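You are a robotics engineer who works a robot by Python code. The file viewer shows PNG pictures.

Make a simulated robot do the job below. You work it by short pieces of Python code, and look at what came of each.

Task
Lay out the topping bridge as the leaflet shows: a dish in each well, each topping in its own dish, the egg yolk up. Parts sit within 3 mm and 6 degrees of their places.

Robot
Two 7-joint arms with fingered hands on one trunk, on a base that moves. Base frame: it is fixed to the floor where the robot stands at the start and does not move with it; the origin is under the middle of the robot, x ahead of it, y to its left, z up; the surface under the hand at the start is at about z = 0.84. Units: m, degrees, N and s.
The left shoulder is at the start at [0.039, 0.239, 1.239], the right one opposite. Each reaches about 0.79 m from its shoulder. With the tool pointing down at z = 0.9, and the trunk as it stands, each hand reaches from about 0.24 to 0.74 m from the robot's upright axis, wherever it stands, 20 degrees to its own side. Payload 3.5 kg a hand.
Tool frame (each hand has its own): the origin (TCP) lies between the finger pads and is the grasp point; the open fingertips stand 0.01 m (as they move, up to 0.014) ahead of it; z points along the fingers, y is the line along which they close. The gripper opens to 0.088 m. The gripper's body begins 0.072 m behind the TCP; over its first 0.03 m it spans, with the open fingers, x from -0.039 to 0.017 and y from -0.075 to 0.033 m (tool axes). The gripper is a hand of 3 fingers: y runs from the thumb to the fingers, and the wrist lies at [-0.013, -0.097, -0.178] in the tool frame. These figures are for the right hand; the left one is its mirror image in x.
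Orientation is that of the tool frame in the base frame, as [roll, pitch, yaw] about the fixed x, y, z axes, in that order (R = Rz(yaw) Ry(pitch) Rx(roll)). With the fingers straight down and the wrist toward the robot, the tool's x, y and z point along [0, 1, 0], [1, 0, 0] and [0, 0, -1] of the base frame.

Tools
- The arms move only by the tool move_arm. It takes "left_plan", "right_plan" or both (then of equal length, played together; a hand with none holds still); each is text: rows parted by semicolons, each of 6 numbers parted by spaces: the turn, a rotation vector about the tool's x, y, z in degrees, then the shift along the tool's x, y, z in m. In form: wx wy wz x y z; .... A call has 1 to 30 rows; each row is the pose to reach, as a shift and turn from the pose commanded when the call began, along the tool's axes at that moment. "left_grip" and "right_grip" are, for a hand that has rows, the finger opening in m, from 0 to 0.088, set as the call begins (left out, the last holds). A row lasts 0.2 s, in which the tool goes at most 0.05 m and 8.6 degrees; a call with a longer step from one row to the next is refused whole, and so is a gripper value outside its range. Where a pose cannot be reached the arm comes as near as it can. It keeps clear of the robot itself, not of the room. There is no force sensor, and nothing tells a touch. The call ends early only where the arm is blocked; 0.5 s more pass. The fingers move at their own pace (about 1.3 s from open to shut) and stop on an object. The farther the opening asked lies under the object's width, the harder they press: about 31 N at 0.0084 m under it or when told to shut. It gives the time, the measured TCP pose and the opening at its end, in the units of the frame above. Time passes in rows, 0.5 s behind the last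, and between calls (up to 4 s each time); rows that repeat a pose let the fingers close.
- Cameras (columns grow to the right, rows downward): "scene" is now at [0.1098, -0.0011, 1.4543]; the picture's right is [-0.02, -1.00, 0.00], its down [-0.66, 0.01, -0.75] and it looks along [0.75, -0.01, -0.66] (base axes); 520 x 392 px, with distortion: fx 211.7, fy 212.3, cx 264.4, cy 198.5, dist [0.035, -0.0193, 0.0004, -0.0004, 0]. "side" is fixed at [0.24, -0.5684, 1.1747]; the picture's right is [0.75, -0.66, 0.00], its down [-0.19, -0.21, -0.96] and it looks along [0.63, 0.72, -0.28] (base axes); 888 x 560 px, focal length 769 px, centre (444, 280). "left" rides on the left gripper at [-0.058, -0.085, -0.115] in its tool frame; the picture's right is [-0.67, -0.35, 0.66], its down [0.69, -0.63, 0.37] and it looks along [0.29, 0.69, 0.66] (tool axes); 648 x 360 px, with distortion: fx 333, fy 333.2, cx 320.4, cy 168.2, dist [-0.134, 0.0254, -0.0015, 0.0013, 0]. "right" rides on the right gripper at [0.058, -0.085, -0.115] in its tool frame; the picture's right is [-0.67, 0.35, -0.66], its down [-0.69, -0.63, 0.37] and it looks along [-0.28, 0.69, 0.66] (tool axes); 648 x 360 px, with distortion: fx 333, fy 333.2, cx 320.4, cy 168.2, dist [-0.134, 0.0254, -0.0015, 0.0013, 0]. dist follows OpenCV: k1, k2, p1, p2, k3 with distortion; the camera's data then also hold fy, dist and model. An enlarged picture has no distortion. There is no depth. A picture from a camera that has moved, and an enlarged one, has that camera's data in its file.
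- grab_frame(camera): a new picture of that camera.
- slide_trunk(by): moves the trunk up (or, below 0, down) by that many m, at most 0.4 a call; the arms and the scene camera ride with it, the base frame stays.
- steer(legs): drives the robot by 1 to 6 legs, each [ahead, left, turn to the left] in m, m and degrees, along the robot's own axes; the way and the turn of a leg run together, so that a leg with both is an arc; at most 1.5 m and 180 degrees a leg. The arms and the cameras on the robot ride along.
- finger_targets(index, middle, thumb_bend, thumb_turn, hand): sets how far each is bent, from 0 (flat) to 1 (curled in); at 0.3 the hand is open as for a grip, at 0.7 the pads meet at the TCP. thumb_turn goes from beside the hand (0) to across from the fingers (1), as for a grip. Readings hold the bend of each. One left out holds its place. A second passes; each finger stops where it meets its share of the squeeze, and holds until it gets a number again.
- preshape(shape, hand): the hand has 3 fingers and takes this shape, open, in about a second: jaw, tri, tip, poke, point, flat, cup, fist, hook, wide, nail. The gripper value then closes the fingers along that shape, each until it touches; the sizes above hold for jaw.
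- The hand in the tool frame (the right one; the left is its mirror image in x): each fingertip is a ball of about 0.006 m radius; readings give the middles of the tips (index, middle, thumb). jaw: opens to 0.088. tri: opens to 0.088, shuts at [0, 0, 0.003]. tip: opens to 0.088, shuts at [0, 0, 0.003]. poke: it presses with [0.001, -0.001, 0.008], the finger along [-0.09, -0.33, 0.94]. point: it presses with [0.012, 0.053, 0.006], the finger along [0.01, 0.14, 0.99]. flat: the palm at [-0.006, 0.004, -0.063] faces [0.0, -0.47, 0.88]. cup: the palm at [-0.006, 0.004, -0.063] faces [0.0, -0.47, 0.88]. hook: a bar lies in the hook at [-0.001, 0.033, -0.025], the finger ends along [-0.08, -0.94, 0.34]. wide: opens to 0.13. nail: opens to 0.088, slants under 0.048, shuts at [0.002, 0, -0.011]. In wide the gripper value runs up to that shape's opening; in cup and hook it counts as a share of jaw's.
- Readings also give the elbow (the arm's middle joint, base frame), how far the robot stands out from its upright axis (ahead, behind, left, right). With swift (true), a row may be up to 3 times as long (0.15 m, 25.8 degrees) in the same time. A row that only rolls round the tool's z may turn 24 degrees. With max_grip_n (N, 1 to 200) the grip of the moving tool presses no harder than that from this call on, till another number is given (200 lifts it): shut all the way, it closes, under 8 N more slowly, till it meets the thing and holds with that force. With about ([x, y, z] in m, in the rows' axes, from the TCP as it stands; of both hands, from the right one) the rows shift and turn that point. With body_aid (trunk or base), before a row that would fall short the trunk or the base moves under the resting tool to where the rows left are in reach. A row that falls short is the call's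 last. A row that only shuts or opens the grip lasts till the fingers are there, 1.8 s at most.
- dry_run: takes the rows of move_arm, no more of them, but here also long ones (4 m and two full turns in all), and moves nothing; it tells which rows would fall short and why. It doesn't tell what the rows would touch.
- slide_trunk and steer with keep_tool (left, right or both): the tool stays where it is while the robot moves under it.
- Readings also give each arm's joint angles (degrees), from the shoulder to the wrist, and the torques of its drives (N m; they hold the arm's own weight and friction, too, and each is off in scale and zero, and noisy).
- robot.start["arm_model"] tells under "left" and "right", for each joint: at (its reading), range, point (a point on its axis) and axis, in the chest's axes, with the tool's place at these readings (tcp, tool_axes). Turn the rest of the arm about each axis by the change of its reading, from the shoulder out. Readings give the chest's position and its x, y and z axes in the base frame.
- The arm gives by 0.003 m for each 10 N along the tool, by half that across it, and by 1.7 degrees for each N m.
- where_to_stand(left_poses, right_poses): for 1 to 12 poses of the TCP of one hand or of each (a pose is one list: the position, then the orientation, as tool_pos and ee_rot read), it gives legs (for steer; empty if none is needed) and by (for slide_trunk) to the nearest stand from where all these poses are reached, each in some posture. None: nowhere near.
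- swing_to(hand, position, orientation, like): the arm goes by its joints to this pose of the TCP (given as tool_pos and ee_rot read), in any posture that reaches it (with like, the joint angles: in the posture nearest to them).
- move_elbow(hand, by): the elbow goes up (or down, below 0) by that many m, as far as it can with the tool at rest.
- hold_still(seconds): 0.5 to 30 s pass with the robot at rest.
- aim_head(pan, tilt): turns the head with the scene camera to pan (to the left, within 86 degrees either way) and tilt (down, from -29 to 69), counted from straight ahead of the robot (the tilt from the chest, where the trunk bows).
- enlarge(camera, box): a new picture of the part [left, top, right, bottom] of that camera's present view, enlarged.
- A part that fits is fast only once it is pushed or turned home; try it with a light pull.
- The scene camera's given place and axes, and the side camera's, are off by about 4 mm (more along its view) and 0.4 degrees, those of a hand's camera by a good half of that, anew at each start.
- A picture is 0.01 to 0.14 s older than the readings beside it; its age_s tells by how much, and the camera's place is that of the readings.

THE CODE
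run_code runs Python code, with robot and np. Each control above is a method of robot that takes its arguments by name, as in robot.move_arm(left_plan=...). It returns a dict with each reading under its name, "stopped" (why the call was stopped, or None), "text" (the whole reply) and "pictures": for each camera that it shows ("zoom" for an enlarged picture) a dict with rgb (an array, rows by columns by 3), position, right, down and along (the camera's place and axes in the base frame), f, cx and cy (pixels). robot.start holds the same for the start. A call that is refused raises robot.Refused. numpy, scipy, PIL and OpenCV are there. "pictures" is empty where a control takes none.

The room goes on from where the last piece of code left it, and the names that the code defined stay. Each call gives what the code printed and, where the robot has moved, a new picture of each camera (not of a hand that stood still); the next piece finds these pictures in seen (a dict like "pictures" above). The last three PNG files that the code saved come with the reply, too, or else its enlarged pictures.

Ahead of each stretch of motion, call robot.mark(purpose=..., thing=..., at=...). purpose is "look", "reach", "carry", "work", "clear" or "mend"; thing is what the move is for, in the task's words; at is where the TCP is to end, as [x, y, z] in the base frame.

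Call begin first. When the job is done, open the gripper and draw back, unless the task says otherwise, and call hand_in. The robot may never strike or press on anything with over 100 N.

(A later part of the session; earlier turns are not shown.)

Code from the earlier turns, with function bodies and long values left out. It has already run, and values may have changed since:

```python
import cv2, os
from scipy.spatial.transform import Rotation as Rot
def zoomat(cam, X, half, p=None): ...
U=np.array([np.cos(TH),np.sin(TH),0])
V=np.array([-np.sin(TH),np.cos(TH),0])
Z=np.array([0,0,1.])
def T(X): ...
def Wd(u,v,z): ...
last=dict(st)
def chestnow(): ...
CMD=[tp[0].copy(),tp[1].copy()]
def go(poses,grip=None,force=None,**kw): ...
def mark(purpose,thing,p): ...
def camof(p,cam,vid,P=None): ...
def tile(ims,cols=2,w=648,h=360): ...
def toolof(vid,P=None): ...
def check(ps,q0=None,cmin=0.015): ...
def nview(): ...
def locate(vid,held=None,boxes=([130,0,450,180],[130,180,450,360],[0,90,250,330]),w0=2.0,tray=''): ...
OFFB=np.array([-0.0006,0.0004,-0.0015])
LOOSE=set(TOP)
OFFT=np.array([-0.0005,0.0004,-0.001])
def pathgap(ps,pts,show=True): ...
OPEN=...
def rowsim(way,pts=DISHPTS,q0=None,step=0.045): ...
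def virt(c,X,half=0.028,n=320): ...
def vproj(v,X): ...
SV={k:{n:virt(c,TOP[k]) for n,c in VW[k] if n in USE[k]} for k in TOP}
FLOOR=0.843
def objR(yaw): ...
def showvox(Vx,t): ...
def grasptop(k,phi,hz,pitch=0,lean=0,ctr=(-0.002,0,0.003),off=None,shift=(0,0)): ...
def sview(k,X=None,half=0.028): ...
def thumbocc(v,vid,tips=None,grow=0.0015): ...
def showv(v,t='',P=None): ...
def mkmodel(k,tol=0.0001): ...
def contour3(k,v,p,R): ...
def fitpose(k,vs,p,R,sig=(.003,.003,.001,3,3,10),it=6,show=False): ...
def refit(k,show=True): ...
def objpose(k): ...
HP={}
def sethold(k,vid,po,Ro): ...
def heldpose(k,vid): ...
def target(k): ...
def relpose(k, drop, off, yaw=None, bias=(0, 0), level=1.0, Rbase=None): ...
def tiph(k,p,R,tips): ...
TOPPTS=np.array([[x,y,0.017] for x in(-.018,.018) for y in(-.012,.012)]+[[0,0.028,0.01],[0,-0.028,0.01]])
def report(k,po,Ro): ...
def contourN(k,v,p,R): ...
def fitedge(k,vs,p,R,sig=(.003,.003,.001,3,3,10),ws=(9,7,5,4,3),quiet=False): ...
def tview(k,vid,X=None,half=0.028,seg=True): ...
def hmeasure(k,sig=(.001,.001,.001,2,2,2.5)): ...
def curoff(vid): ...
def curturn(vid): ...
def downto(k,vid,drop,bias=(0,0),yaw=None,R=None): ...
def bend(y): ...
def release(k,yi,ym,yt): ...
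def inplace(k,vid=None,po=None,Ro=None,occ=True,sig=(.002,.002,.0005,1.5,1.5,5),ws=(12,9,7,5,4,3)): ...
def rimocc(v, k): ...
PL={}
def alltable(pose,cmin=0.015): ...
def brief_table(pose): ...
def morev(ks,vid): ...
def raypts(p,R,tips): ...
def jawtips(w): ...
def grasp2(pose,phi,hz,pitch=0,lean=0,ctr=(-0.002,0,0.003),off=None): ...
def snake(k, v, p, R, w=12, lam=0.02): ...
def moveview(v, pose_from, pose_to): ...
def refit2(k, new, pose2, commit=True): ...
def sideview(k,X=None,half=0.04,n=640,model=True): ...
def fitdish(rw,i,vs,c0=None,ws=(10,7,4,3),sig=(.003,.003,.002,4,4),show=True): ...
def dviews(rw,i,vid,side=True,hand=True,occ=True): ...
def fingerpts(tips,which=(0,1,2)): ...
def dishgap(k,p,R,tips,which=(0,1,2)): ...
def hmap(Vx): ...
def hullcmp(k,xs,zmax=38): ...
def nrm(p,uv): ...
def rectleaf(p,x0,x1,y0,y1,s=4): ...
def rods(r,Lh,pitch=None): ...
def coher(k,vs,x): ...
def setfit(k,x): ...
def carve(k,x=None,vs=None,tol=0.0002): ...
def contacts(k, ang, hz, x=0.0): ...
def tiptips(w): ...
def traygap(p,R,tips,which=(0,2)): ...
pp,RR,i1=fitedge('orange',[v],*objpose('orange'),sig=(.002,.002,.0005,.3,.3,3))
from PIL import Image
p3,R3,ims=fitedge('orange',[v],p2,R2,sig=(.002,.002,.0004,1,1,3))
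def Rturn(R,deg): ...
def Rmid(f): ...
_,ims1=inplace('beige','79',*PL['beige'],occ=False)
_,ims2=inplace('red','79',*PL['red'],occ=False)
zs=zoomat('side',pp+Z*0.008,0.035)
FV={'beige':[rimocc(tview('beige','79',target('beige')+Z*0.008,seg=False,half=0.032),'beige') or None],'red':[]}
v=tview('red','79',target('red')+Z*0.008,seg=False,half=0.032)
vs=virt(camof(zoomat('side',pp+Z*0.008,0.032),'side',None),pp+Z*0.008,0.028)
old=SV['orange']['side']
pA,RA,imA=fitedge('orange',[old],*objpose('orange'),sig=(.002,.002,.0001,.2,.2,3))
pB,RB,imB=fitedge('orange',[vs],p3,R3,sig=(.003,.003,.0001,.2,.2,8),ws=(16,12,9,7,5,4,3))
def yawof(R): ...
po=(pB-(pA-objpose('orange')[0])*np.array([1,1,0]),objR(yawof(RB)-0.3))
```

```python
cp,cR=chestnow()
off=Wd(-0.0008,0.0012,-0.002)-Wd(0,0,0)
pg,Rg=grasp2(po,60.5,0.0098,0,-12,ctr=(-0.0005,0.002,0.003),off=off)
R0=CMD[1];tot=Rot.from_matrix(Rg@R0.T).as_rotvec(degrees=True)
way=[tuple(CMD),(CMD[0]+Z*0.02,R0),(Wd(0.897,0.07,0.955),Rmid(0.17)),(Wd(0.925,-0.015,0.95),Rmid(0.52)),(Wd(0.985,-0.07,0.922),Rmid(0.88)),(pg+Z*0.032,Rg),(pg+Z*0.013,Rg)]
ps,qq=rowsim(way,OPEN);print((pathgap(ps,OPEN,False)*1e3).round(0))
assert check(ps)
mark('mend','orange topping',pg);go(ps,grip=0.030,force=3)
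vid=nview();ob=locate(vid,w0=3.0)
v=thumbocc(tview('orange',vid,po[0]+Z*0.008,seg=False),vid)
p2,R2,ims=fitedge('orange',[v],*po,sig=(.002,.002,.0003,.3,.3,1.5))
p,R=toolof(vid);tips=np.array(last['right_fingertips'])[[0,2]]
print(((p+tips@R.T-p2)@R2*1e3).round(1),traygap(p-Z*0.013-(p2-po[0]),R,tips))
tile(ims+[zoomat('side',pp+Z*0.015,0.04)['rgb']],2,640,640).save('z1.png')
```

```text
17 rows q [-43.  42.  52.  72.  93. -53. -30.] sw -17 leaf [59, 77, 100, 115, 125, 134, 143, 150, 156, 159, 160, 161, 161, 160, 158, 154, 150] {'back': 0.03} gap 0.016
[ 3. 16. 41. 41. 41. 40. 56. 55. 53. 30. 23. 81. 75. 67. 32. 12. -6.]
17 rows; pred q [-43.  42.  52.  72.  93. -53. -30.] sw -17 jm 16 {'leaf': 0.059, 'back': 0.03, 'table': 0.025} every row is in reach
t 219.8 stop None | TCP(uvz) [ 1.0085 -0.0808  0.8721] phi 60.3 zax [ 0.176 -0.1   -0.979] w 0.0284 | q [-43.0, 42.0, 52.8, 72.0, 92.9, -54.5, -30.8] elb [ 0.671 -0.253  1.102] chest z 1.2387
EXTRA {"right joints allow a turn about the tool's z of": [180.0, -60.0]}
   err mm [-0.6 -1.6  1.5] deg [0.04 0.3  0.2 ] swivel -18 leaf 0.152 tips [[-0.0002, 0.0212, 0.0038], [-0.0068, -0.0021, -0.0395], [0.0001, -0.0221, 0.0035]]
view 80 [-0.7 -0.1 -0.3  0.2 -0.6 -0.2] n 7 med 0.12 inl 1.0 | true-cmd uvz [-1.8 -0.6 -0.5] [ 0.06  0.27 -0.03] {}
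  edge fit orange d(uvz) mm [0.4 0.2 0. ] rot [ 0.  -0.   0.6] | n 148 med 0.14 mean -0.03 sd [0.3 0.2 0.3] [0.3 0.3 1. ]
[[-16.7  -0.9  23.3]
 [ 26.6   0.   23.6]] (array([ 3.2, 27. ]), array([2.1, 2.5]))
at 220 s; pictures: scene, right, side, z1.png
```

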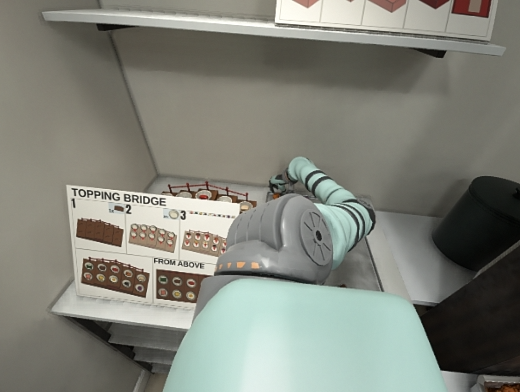

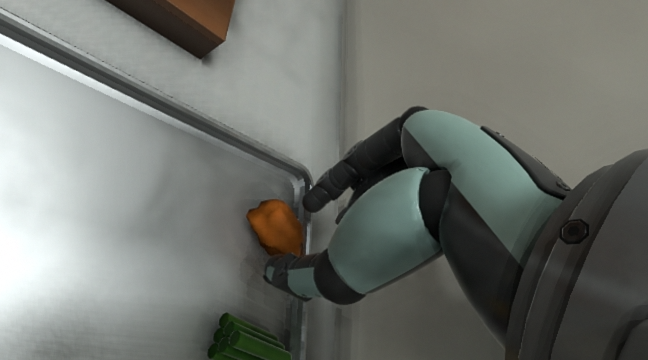

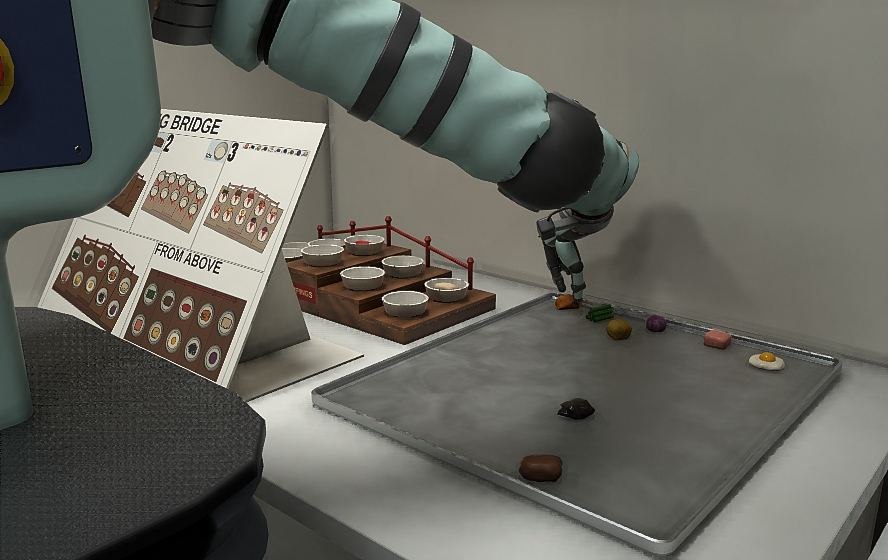

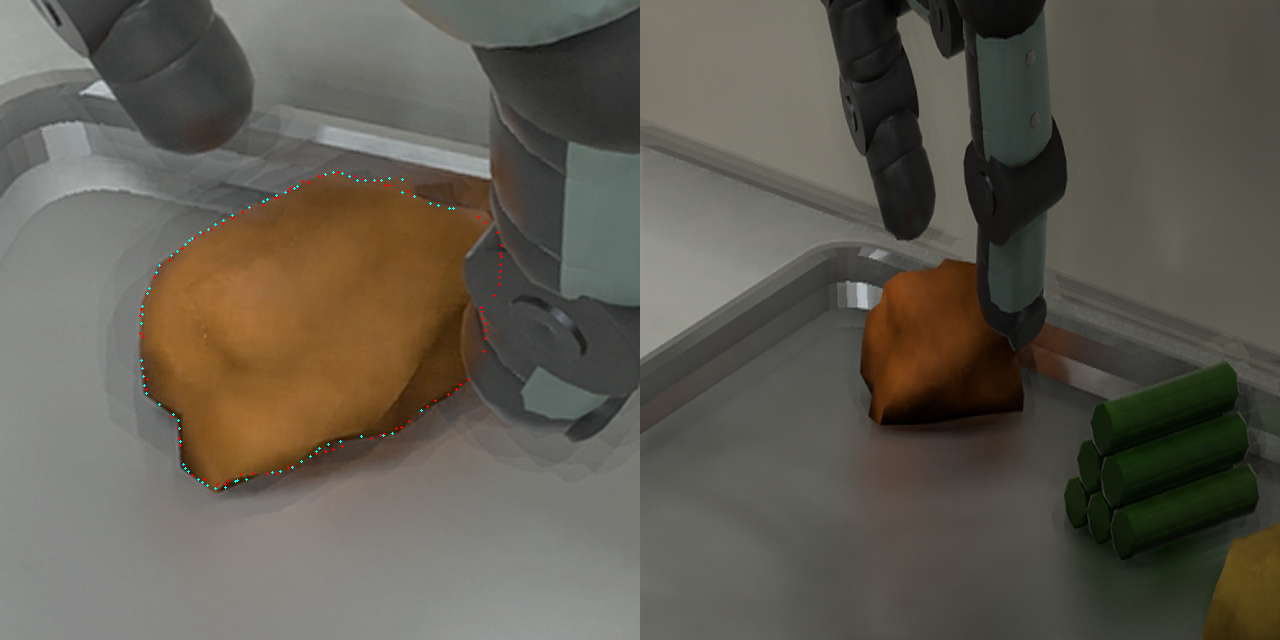

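```python
def sidetips(X,tipsW,half=0.03,n=720,k=None,pose=None):
    vv=virt(camof(zoomat('side',X,half*1.12),'side',None),X,half,n);im=np.clip(255*(vv['rgb']/255.)**0.55,0,255).astype(np.uint8).copy()
    for t in tipsW:
        q=vproj(vv,t[None])[0];r=0.006*vv['f']/np.linalg.norm(t-vv['position']);cv2.circle(im,(int(round(q[0]*16)),int(round(q[1]*16))),int(r*16),(0,255,255),1,cv2.LINE_AA,4)
    if k:
        for q in contourN(k,virt(camof(zoomat('side',X,half*1.12),'side',None),X,half,320),*pose)[1][::2]: cv2.circle(im,tuple(np.round((q+.5)*n/320-.5).astype(int)),1,(255,0,0),-1)
    return im
rel=(p+tips@R.T-p2)
Image.fromarray(sidetips(pB+Z*0.016,pB+rel,k='orange',pose=(pB,RB),n=900)).save('z1.png')
p2b,R2b,ims=fitedge('orange',[v],*po,sig=(.003,.003,.003,.3,.3,1.5))
print(((p+tips@R.T-p2b)@R2b*1e3).round(1))
```

```text
edge fit orange d(uvz) mm [0.1 0.1 0.4] rot [-0.  -0.   0.6] | n 141 med 0.15 mean 0.00 sd [0.8 0.5 0.9] [0.3 0.3 1.1]
[[-17.   -0.7  22.9]
 [ 26.3   0.3  23.2]]
at 220 s; pictures: z1.png
```

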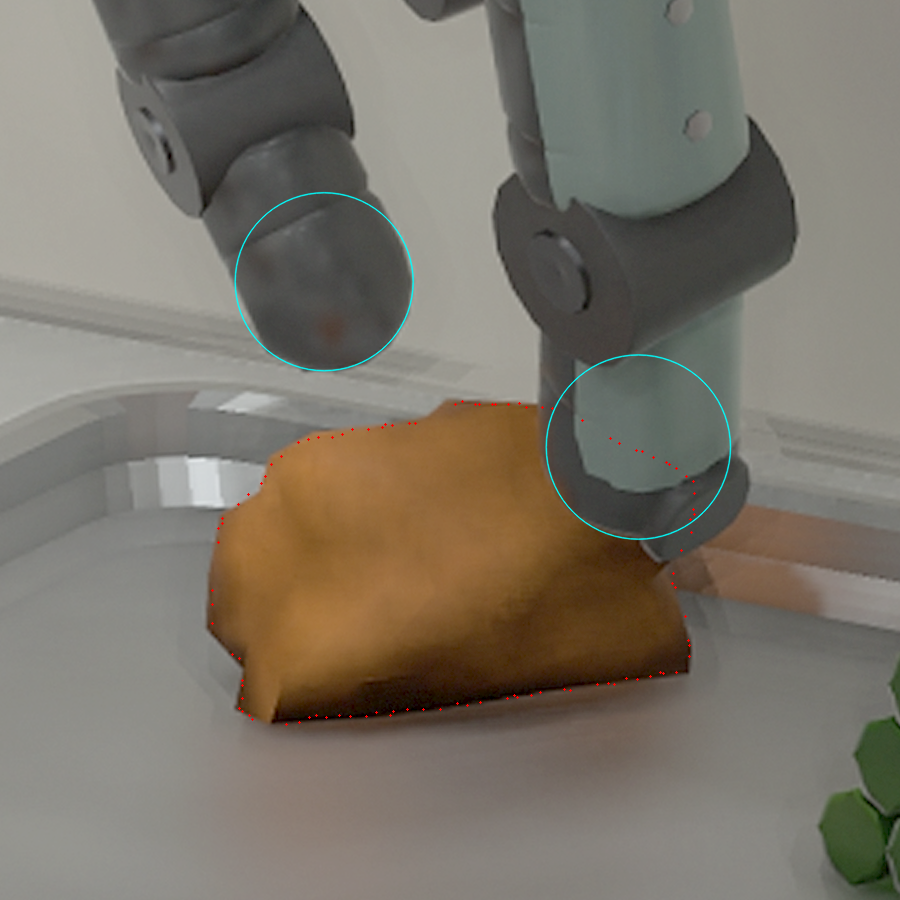

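```python
d=-R2[:,0]*0.0021+R2[:,1]*0.0003;p0=CMD[0].copy();p1=p0+d-Z*0.0137;mark('mend','orange topping',p1)
go([(p0+d-Z*0.004,CMD[1]),(p0+d-Z*0.010,CMD[1]),(p1,CMD[1])])
go([tuple(CMD)],grip=0.0,force=3)
vid=nview();ob=locate(vid,w0=3.0)
v=thumbocc(tview('orange',vid,p2+Z*0.008,seg=False),vid)
p3,R3,ims=fitedge('orange',[v],p2,R2,sig=(.002,.002,.0006,1,1,3))
sethold('orange',vid,p3,R3)
p,R=toolof(vid);tips=np.array(last['right_fingertips'])[[0,2]]
print(((p+tips@R.T-p3)@R3*1e3).round(1))
tile(ims+[sidetips(pB+Z*0.012,pB+(p+tips@R.T-p2),k='orange',pose=(pB+p3-p2,R3))],2,720,720).save('z1.png')
```

```text
t 220.9 stop None | TCP(uvz) [ 1.0106 -0.0776  0.8582] phi 60.5 zax [ 0.177 -0.102 -0.979] w 0.0284 | q [-40.9, 41.9, 52.0, 69.5, 92.4, -53.6, -33.0] elb [ 0.676 -0.245  1.094] chest z 1.2387
EXTRA {"right joints allow a turn about the tool's z of": [180.0, -50.0]}
   err mm [ 0.3 -0.   1.3] deg [ 0.1  0.2 -0. ] swivel -19 leaf 0.147 tips [[-0.0002, 0.0212, 0.0038], [-0.0068, -0.0021, -0.0395], [0.0001, -0.0221, 0.0035]]
t 221.8 stop None | TCP(uvz) [ 1.0106 -0.0776  0.858 ] phi 60.5 zax [ 0.177 -0.102 -0.979] w 0.0195 | q [-40.9, 41.9, 52.0, 69.5, 92.4, -53.6, -32.9] elb [ 0.676 -0.245  1.094] chest z 1.2387
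EXTRA {"right joints allow a turn about the tool's z of": [180.0, -50.0]}
   err mm [ 0.3 -0.   1.1] deg [ 0.1  0.2 -0. ] swivel -19 leaf 0.147 tips [[0.0006, 0.0156, 0.0043], [-0.0072, -0.0025, -0.042], [-0.0004, -0.0181, 0.0032]]
view 81 [-0.2 -0.  -0.1  0.  -0.1 -0.1] n 4 med 0.07 inl 1.0 | true-cmd uvz [-0.4  0.1 -1.8] [0.15 0.31 0.05] {}
  edge fit orange d(uvz) mm [-0.7 -0.7 -0.2] rot [ 0.   0.1 -0.5] | n 124 med 0.17 mean 0.01 sd [0.5 0.4 0.5] [0.9 0.8 1.6]
in hand: base centre [ 2.6  0.2 12. ] a-axis angle 177.9 up [-0.204 -0.002 -0.979]
[[-15.4  -0.2   7.9]
 [ 18.2   1.8   9.3]]
at 222 s; pictures: scene, right, side, z1.png
```

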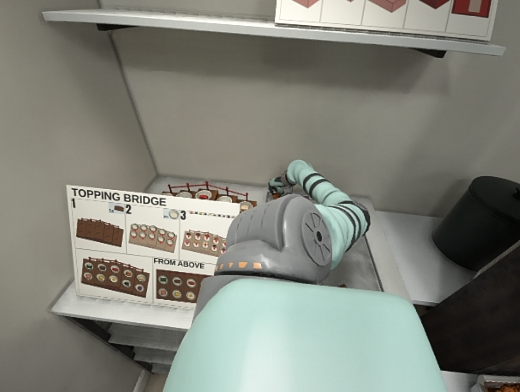

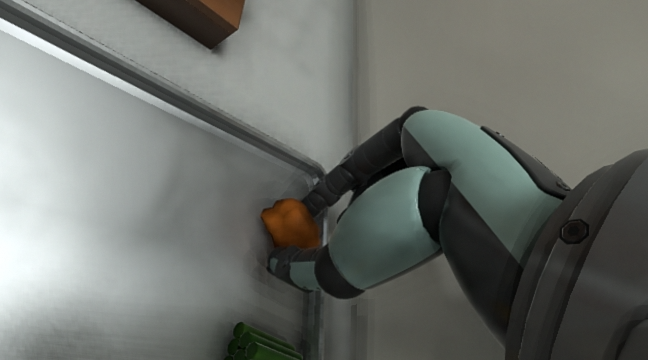

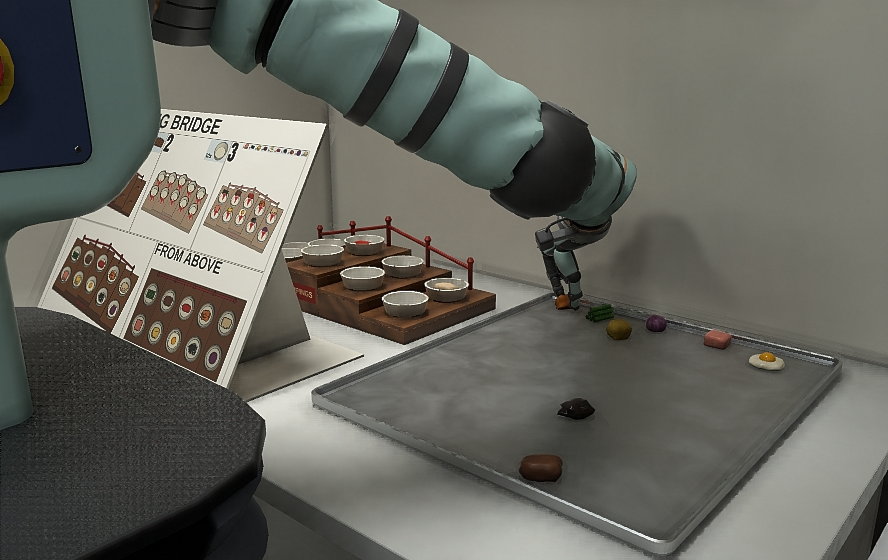

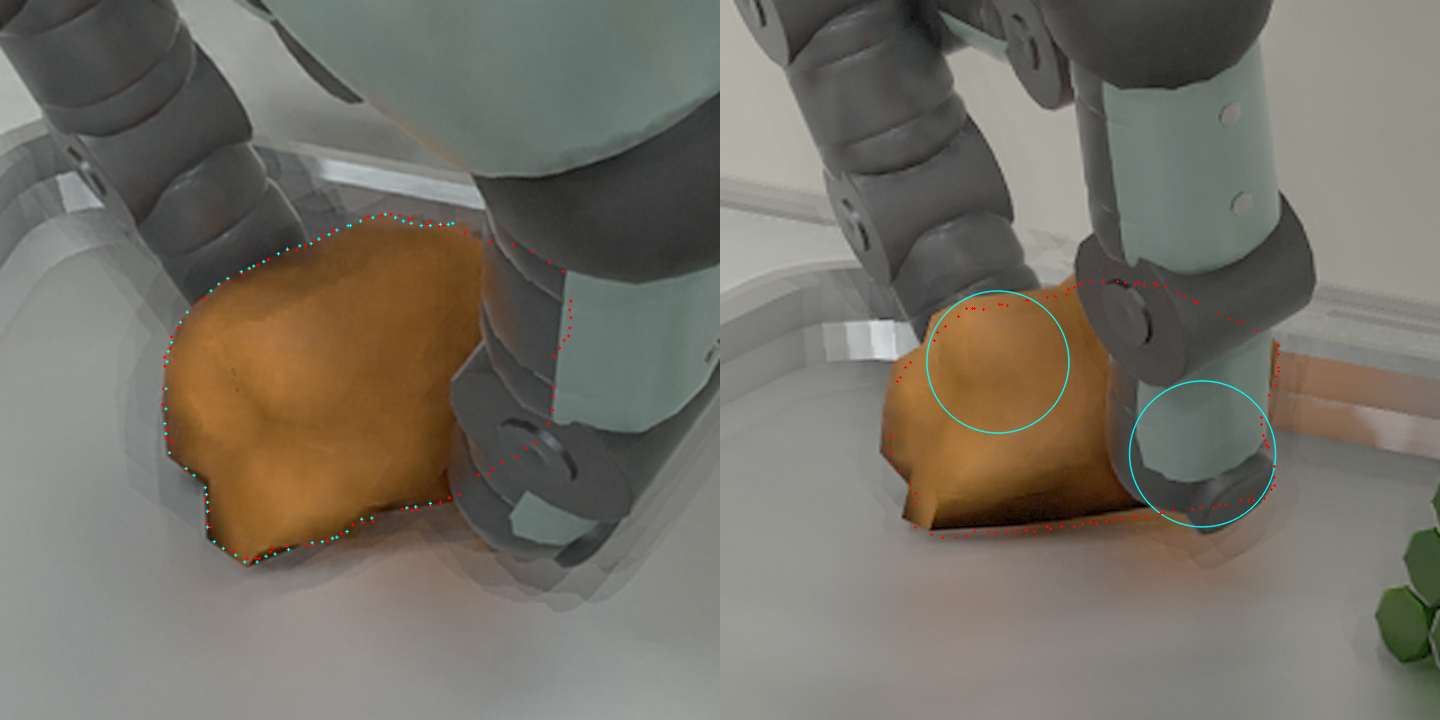

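```python
pr,Rr=relpose('orange',0.016,OFFB);mark('carry','orange topping',pr)
p0=CMD[0].copy()
go([(p0+Z*0.004,CMD[1]),(p0+Z*0.012-U*0.001,CMD[1]),(p0+Z*0.022-U*0.002,CMD[1])])
vid=nview();ob=locate(vid,w0=3.0);hp=heldpose('orange',vid)
v=thumbocc(tview('orange',vid,hp[0]+Z*0.008,seg=False),vid)
p4,R4,ims=fitedge('orange',[v],*hp,sig=(.001,.001,.001,3,3,3))
p,R=toolof(vid);tips=np.array(last['right_fingertips'])[[0,2]]
tile(ims+[sidetips(p4+Z*0.008,pB-p2+(p+tips@R.T),k='orange',pose=(pB+p4-p2,R4))],2,720,720).save('z1.png')
```

```text
t 222.8 stop None | TCP(uvz) [ 1.0075 -0.0766  0.8805] phi 60.5 zax [ 0.177 -0.102 -0.979] w 0.0182 | q [-44.1, 42.5, 52.9, 73.6, 92.8, -54.8, -28.9] elb [ 0.677 -0.257  1.107] chest z 1.2387
EXTRA {"right joints allow a turn about the tool's z of": [180.0, -60.0]}
   err mm [-0.9  1.   1.6] deg [ 0.1  0.2 -0. ] swivel -17 leaf 0.155 tips [[0.0006, 0.0156, 0.0043], [-0.0062, -0.0035, -0.0439], [0.0001, -0.0168, 0.0036]]
view 82 [-0.3 -0.  -0.1  0.  -0.2 -0. ] n 12 med 0.14 inl 1.0 | true-cmd uvz [-1.2  1.4 -1.7] [ 0.13  0.19 -0.06] {}
  edge fit orange d(uvz) mm [ 0.1 -0.  -0. ] rot [0.  0.8 0.5] | n 117 med 0.15 mean 0.01 sd [0.6 0.4 0.7] [2.1 1.5 1.8]
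at 223 s; pictures: scene, right, side, z1.png
```

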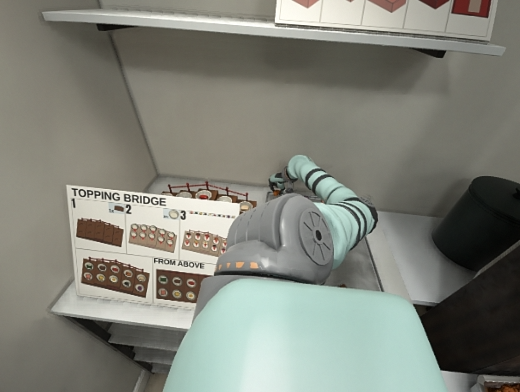

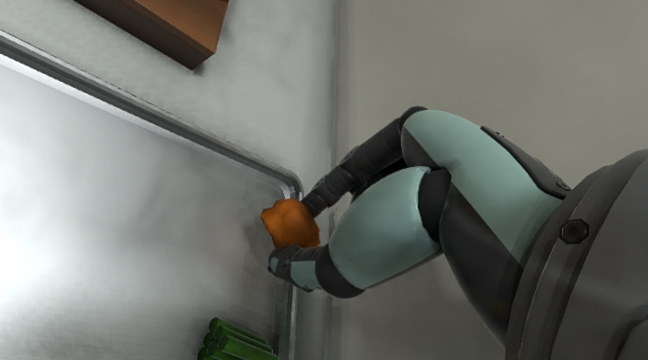

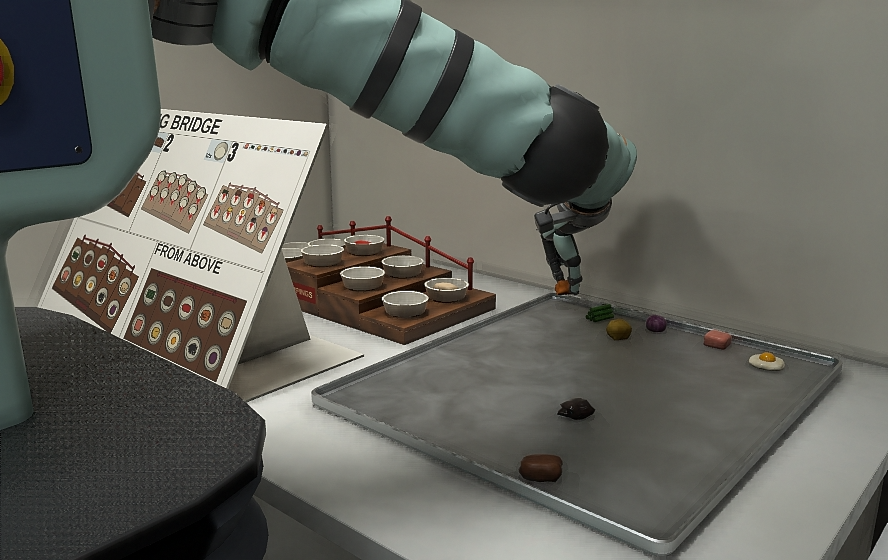

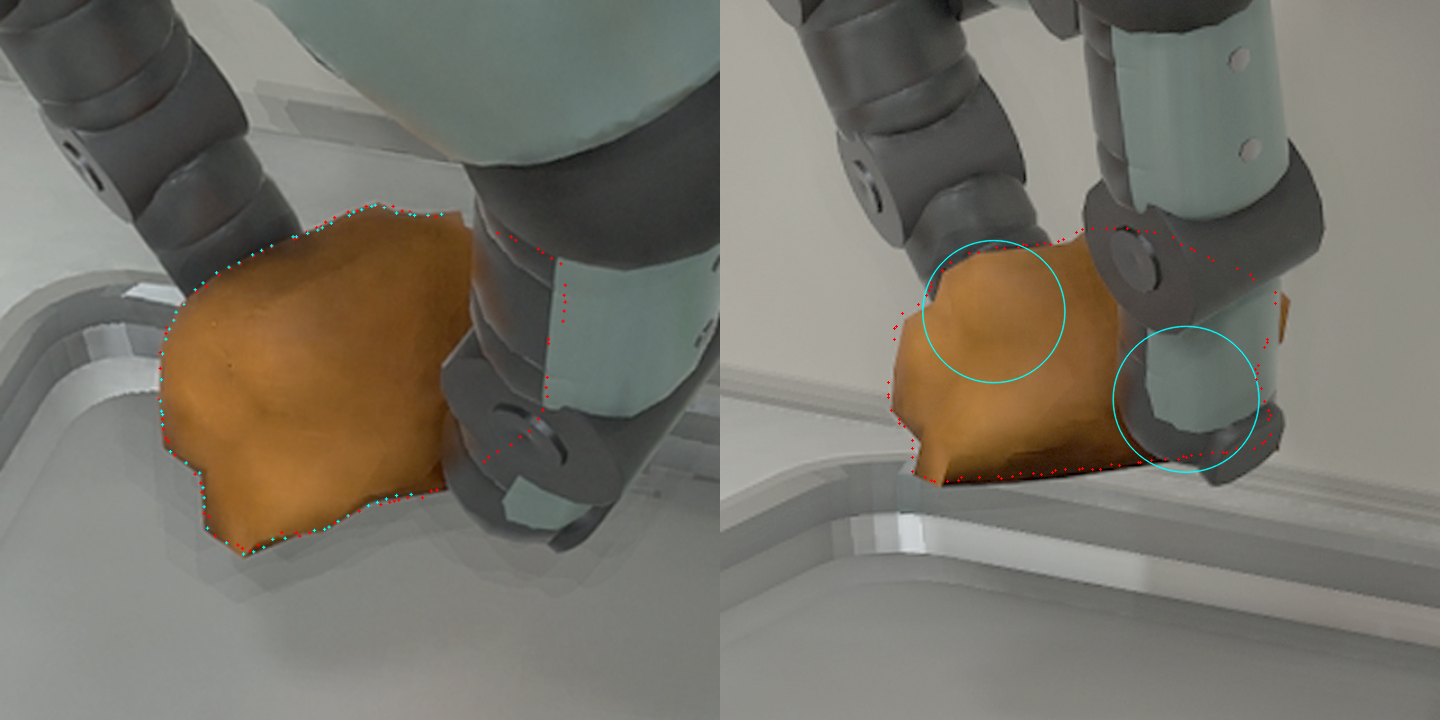

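```python
LOOSE.discard('orange');cp,cR=chestnow();sethold('orange',vid,p4,R4)
HP['orange']=(HP['orange'][0],toolof('81')[1].T@R3)
pr,Rr=relpose('orange',0.018,OFFB);print(brief_table((pr,Rr)))
R0=CMD[1];p0=CMD[0];tot=Rot.from_matrix(Rr@R0.T).as_rotvec(degrees=True);print(tot)
way=[tuple(CMD),(Wd(0.98,-0.07,0.918),Rmid(0.12)),(Wd(0.917,-0.01,0.953),Rmid(0.5)),(Wd(0.895,0.08,0.953),Rmid(0.87)),(pr+Z*0.016,Rr),(pr,Rr)]
ps,qq=rowsim(way,TOPPTS);print((pathgap(ps,TOPPTS,False)*1e3).round(0))
assert check(ps)
mark('carry','orange topping',pr);go(ps)
vid=hmeasure('orange')
```

```text
in hand: base centre [ 2.6  0.1 12.1] a-axis angle 178.5 up [-0.217  0.005 -0.976]
-44:l6 j6 -33:l16 j17 -27:l22 j19 -14:b29 j14 -5:b29 j9 0:b29 j6 q4=45
[ -0.26795791   0.1111068  121.92338591]
17 rows q [  -5.   69.   19.   45.  148. -134.  -93.] sw -19 leaf [158, 162, 164, 164, 163, 162, 160, 154, 146, 138, 129, 119, 105, 87, 61, 39, 30] {'back': 0.029} gap 0.023
[30. 50. 61. 70. 78. 84. 81. 61. 34. 50. 50. 50. 40. 39. 23.  8. -9.]
17 rows; pred q [  -5.   69.   19.   45.  148. -134.  -93.] sw -19 jm 12 {'leaf': 0.03, 'back': 0.029, 'table': 0.048} every row is in reach
t 227.1 stop None | TCP(uvz) [0.8948 0.1183 0.9113] phi -177.6 zax [-0.009  0.204 -0.979] w 0.0183 | q [-6.2, 68.8, 20.0, 46.5, 149.2, -134.2, -93.3] elb [ 0.759 -0.068  1.137] chest z 1.2389
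EXTRA {"right joints allow a turn about the tool's z of": [110.0, -110.0]}
   err mm [-0.6  0.7 -0.4] deg [-0.1  -0.01  0.05] swivel -18 leaf 0.033 tips [[0.0006, 0.0156, 0.0043], [-0.0062, -0.0035, -0.0439], [0.0001, -0.0168, 0.0036]]
view 83 [-0.4 -1.2 -1.3 -0.2 -0.1 -1.4] n 585 med 0.24 inl 0.97 | true-cmd uvz [ 0.2  1.2 -1.5] [-0.12 -0.06  0.18] {'sB1': [-0.8, 0.9], 'sB2': [0.8, -1.1], 'sB3': [-0.4, -0.0], 'sB4': [0.9, -0.5], 'sF0': [-0.6, 0.1], 'sF1': [0.7, 0.0], 'sF3': [1.2, -1.2], 'sF4': [-0.4, -0.7]}
  edge fit orange d(uvz) mm [ 0.  -0.1  0. ] rot [-0.4  0.1 -0.2] | n 119 med 0.17 mean -0.00 sd [0.6 0.3 0.6] [1.5 1.5 1.7]
in hand: base centre [ 2.8  0.1 12. ] a-axis angle 177.7 up [-0.212 -0.003 -0.977]
>> orange off target (uvz mm) [ 0.7  0.5 18. ] yaw -0.4 up [0.004 0.007 1.   ]
tip h [ 8.4 56.9  9.2] gap [ 6.2 51.7  3.7]
at 227 s; pictures: scene, right, side, z1.png
```

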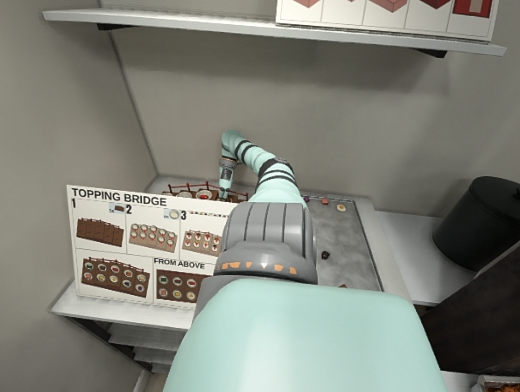

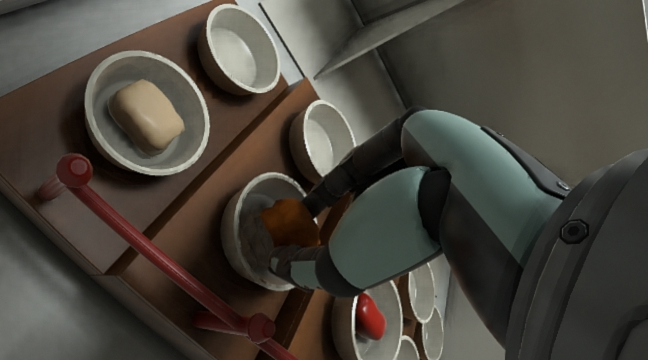

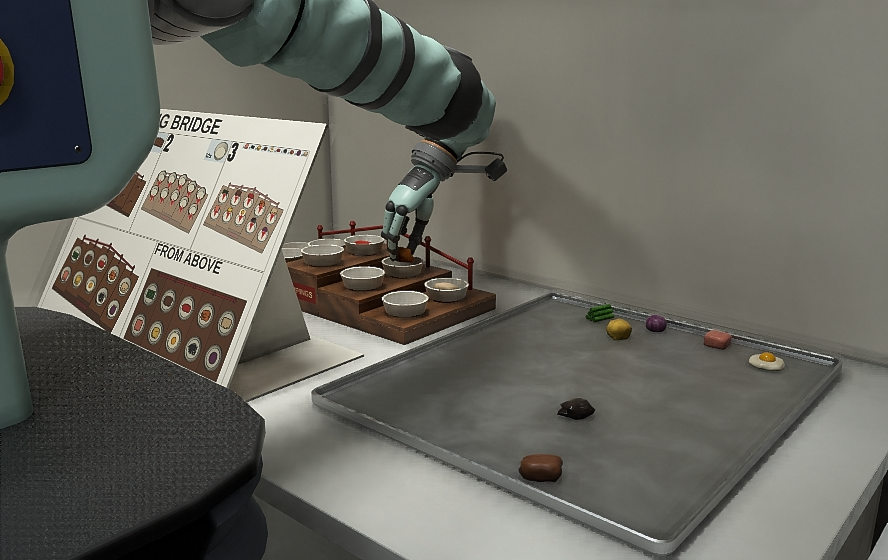

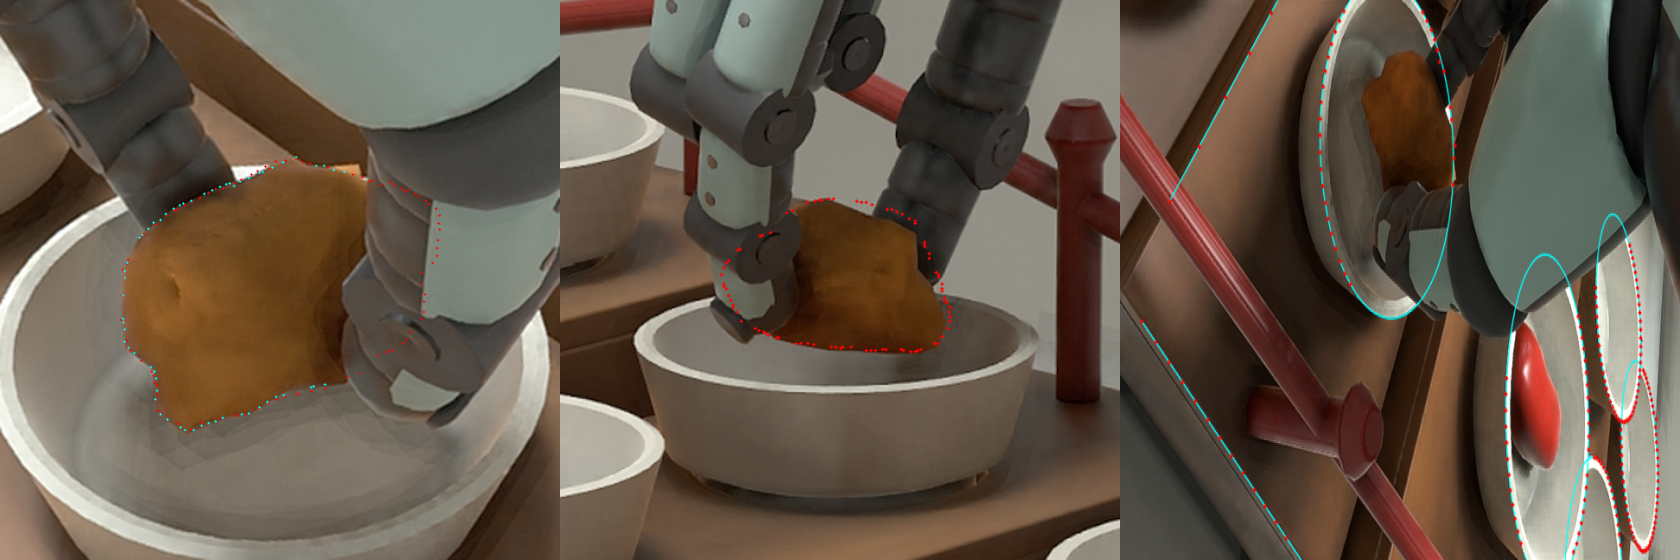

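```python
for drop in(3,4,5,6,7,8):
  row=[]
  for by in(0,0.0006):
    p,R=relpose('orange',drop/1e3,np.zeros(3),bias=(0,by))
    t0=np.array(last['right_fingertips'])[[0,2]]
    for dw in(0,0.002,0.0028):
        t=t0+np.array([[0,dw,-0.0005*(dw>0)],[0,-dw,-0.0003*(dw>0)]]);row.append(dishgap('orange',p,R,t,which=(0,2)).tolist())
  print(drop,tiph('orange',p,R,t0),row)
for hz in(8,10,12,14,16,18): print(hz,contacts('orange',177.7,hz/1e3,0),contacts('orange',-2.3,hz/1e3,0))
```

```text
3 [-6.7 -5.8] [[-1.2, -0.9], [-1.2, -1.3], [-1.3, -1.3], [-0.9, -0.3], [-1.3, -1.3], [-1.3, -1.3]]
4 [-5.7 -4.8] [[-0.3, -0.7], [-1.0, -1.3], [-1.3, -1.2], [-0.3, -0.1], [-1.3, -1.3], [-1.3, -1.3]]
5 [-4.7 -3.8] [[0.7, -0.4], [-0.7, -1.3], [-1.3, -1.3], [0.3, 0.2], [-1.3, -1.3], [-1.2, -1.3]]
6 [-3.7 -2.8] [[1.1, -0.2], [-0.4, -1.3], [-1.2, -1.3], [0.7, 0.4], [-1.0, -1.3], [-1.3, -1.3]]
7 [-2.7 -1.8] [[1.7, 0.1], [-0.2, -1.3], [-1.0, -1.3], [1.1, 0.7], [-0.8, -1.2], [-1.3, -1.3]]
8 [-1.7 -0.8] [[2.0, 0.4], [0.1, -1.3], [-0.7, -1.3], [1.4, 1.0], [-0.5, -1.0], [-1.3, -1.3]]
8 (np.float64(16.7), 0, 8) (np.float64(18.1), 0, 18)
10 (np.float64(16.7), 0, 8) (np.float64(18.1), 4, 17)
12 (np.float64(16.7), 3, 5) (np.float64(17.9), 13, 13)
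14 (np.float64(16.4), 15, 2) (np.float64(17.1), 28, 13)
16 (np.float64(15.7), 29, -4) (np.float64(15.4), 44, 13)
18 (np.float64(14.0), 50, -5) (np.float64(13.5), 30, -2)
at 227 s; pictures: none, as the robot has not moved
```

```python
downto('orange',vid,0.0078,bias=(0,0.0005))
vid=hmeasure('orange')
```

```text
2 rows; pred q [  -5.   67.   20.   46.  146. -133.  -95.] sw -19 jm 17 {'leaf': 0.028, 'back': 0.031, 'table': 0.056} every row is in reach
t 227.9 stop None | TCP(uvz) [0.8942 0.1168 0.9007] phi -177.2 zax [-0.004  0.208 -0.978] w 0.0183 | q [-6.0, 67.6, 20.3, 46.4, 146.8, -133.2, -95.1] elb [ 0.757 -0.066  1.13 ] chest z 1.2389
EXTRA {"right joints allow a turn about the tool's z of": [120.0, -110.0]}
   err mm [ 0.  -0.2 -0.8] deg [ 0.05  0.15 -0.03] swivel -19 leaf 0.031 tips [[0.0006, 0.0156, 0.0043], [-0.0062, -0.0035, -0.0439], [0.0001, -0.0168, 0.0036]]
view 84 [-0.4 -0.4  0.1 -1.7  0.4 -1. ] n 515 med 0.26 inl 0.98 | true-cmd uvz [ 0.  -0.2 -2.1] [0.01 0.26 0.02] {'sB1': [-0.8, 0.9], 'sB2': [0.9, -1.1], 'sB3': [-0.4, 0.0], 'sB4': [0.9, -0.5], 'sF0': [-0.5, 0.0], 'sF1': [0.7, -0.2], 'sF2': [0.3, -1.4], 'sF3': [1.2, -1.2], 'sF4': [-0.4, -0.8]}
  edge fit orange d(uvz) mm [-0. -0.  0.] rot [-0.3 -0.3  0.4] | n 122 med 0.17 mean 0.01 sd [0.6 0.3 0.7] [1.4 1.5 1.6]
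in hand: base centre [ 2.9  0.1 11.9] a-axis angle 178.1 up [-0.216  0.002 -0.976]
>> orange off target (uvz mm) [-0.6 -1.5  7.3] yaw 0.5 up [-0.009  0.01   1.   ]
tip h [-2.4 46.2 -1.5] gap [ 1.  41.9  0.8]
at 228 s; pictures: scene, right, side, z1.png
```

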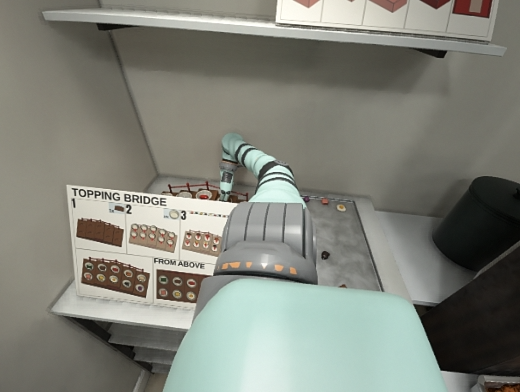

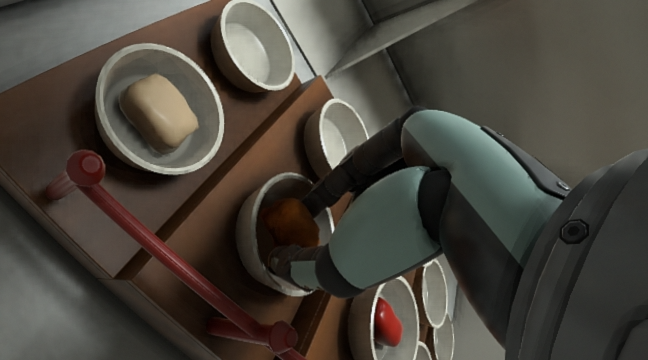

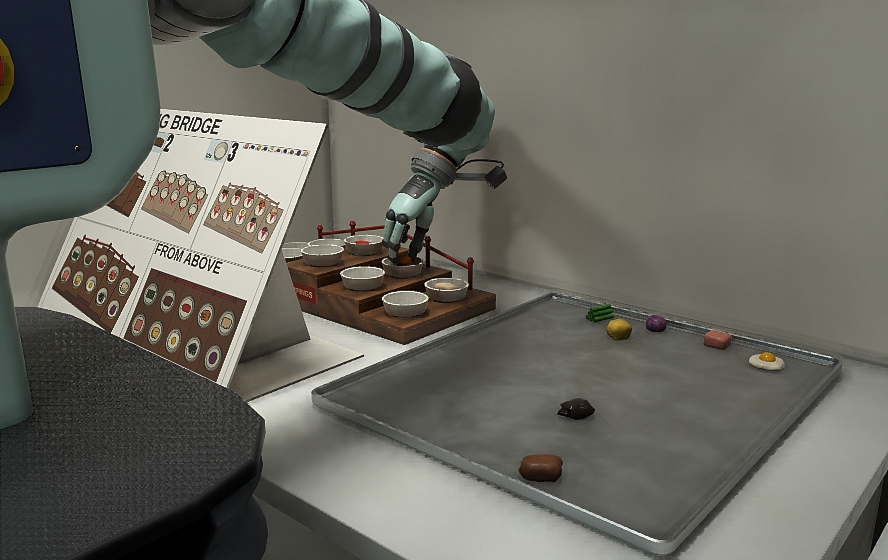

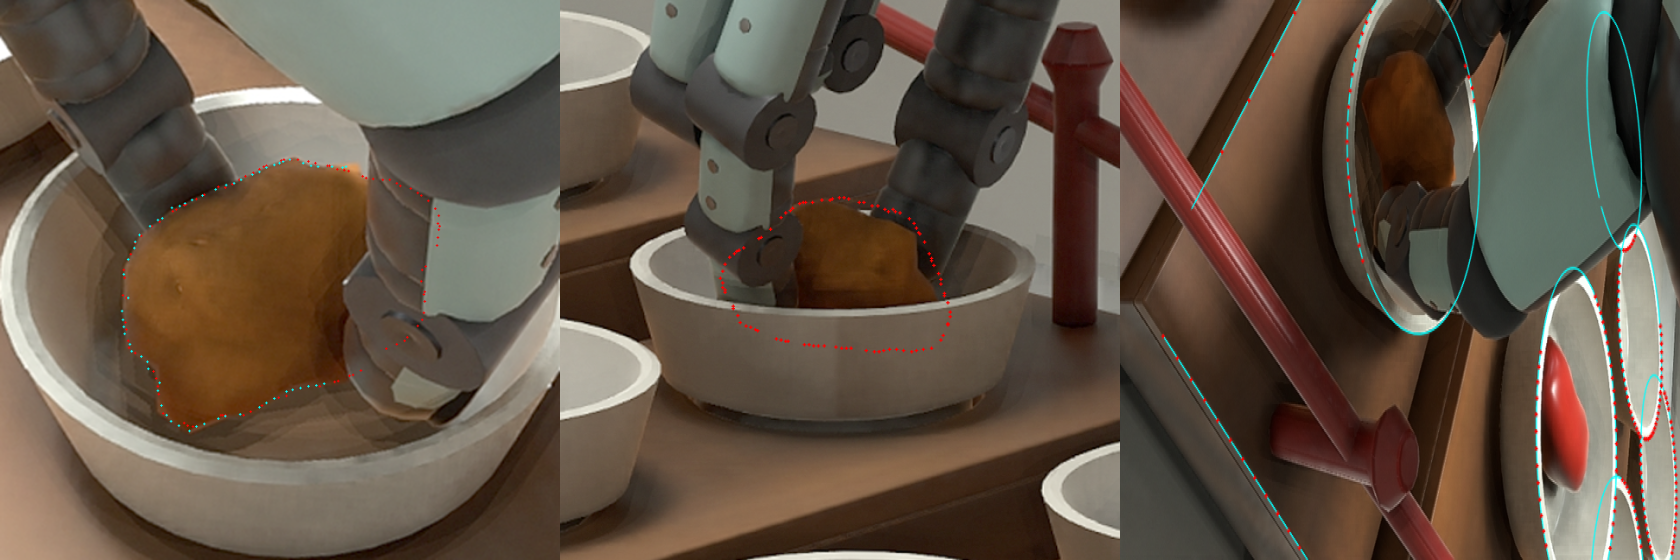

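```python
p1=CMD[0]+V*0.0011+Z*0.0003+U*0.0002;mark('carry','orange topping',p1);go([(p1,CMD[1])])
mark('clear','orange topping',p1);go([tuple(CMD)],grip=0.0225)
vid,ims=inplace('orange')
p,R=toolof(vid);tips=np.array(last['right_fingertips'])[[0,2]];print(tiph('orange',p,R,tips),dishgap('orange',p,R,tips,which=(0,2)))
tile(ims+[sideview('orange')],2,720,720).save('z1.png')
```

```text
t 228.3 stop None | TCP(uvz) [0.8944 0.1182 0.901 ] phi -177.3 zax [-0.003  0.206 -0.978] w 0.0183 | q [-5.8, 67.6, 20.1, 46.3, 146.7, -133.2, -95.0] elb [ 0.757 -0.064  1.131] chest z 1.2389
EXTRA {"right joints allow a turn about the tool's z of": [120.0, -110.0]}
   err mm [ 0.   0.1 -0.8] deg [0.07 0.25 0.07] swivel -19 leaf 0.030 tips [[0.0006, 0.0156, 0.0043], [-0.0062, -0.0035, -0.0439], [0.0001, -0.0168, 0.0036]]
t 229.1 stop None | TCP(uvz) [0.8944 0.1182 0.901 ] phi -177.3 zax [-0.003  0.206 -0.978] w 0.0218 | q [-5.8, 67.6, 20.1, 46.3, 146.7, -133.2, -95.0] elb [ 0.759 -0.064  1.128] chest z 1.2389
EXTRA {"right joints allow a turn about the tool's z of": [120.0, -110.0]}
   err mm [ 0.   0.1 -0.8] deg [0.07 0.25 0.07] swivel -19 leaf 0.030 tips [[0.0004, 0.0168, 0.0046], [-0.0062, -0.0035, -0.0439], [-0.0001, -0.0194, 0.003]]
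view 85 [-0.5 -0.3  0.4 -0.5 -1.5 -0.3] n 519 med 0.21 inl 0.99 | true-cmd uvz [-0.2 -0.1 -2.1] [0.05 0.27 0.02] {'sB1': [-0.7, 0.8], 'sB2': [0.9, -1.2], 'sB3': [-0.1, 0.2], 'sB4': [0.9, -0.5], 'sF0': [-0.5, -0.0], 'sF1': [0.7, -0.2], 'sF2': [0.4, -1.3], 'sF3': [1.2, -1.3], 'sF4': [-0.4, -0.8]}
  edge fit orange d(uvz) mm [-1.8  1.9  0.3] rot [0.5 0.3 1.6] | n 104 med 0.24 mean -0.07 sd [0.5 0.3 0.5] [1.3 1.3 2.2]
>> orange off target (uvz mm) [-1.8  2.   0.3] yaw 1.6 up [ 0.005 -0.009  1.   ]
[-2.5 -0.6] [-0.4 -1.2]
at 229 s; pictures: scene, right, side, z1.png
```

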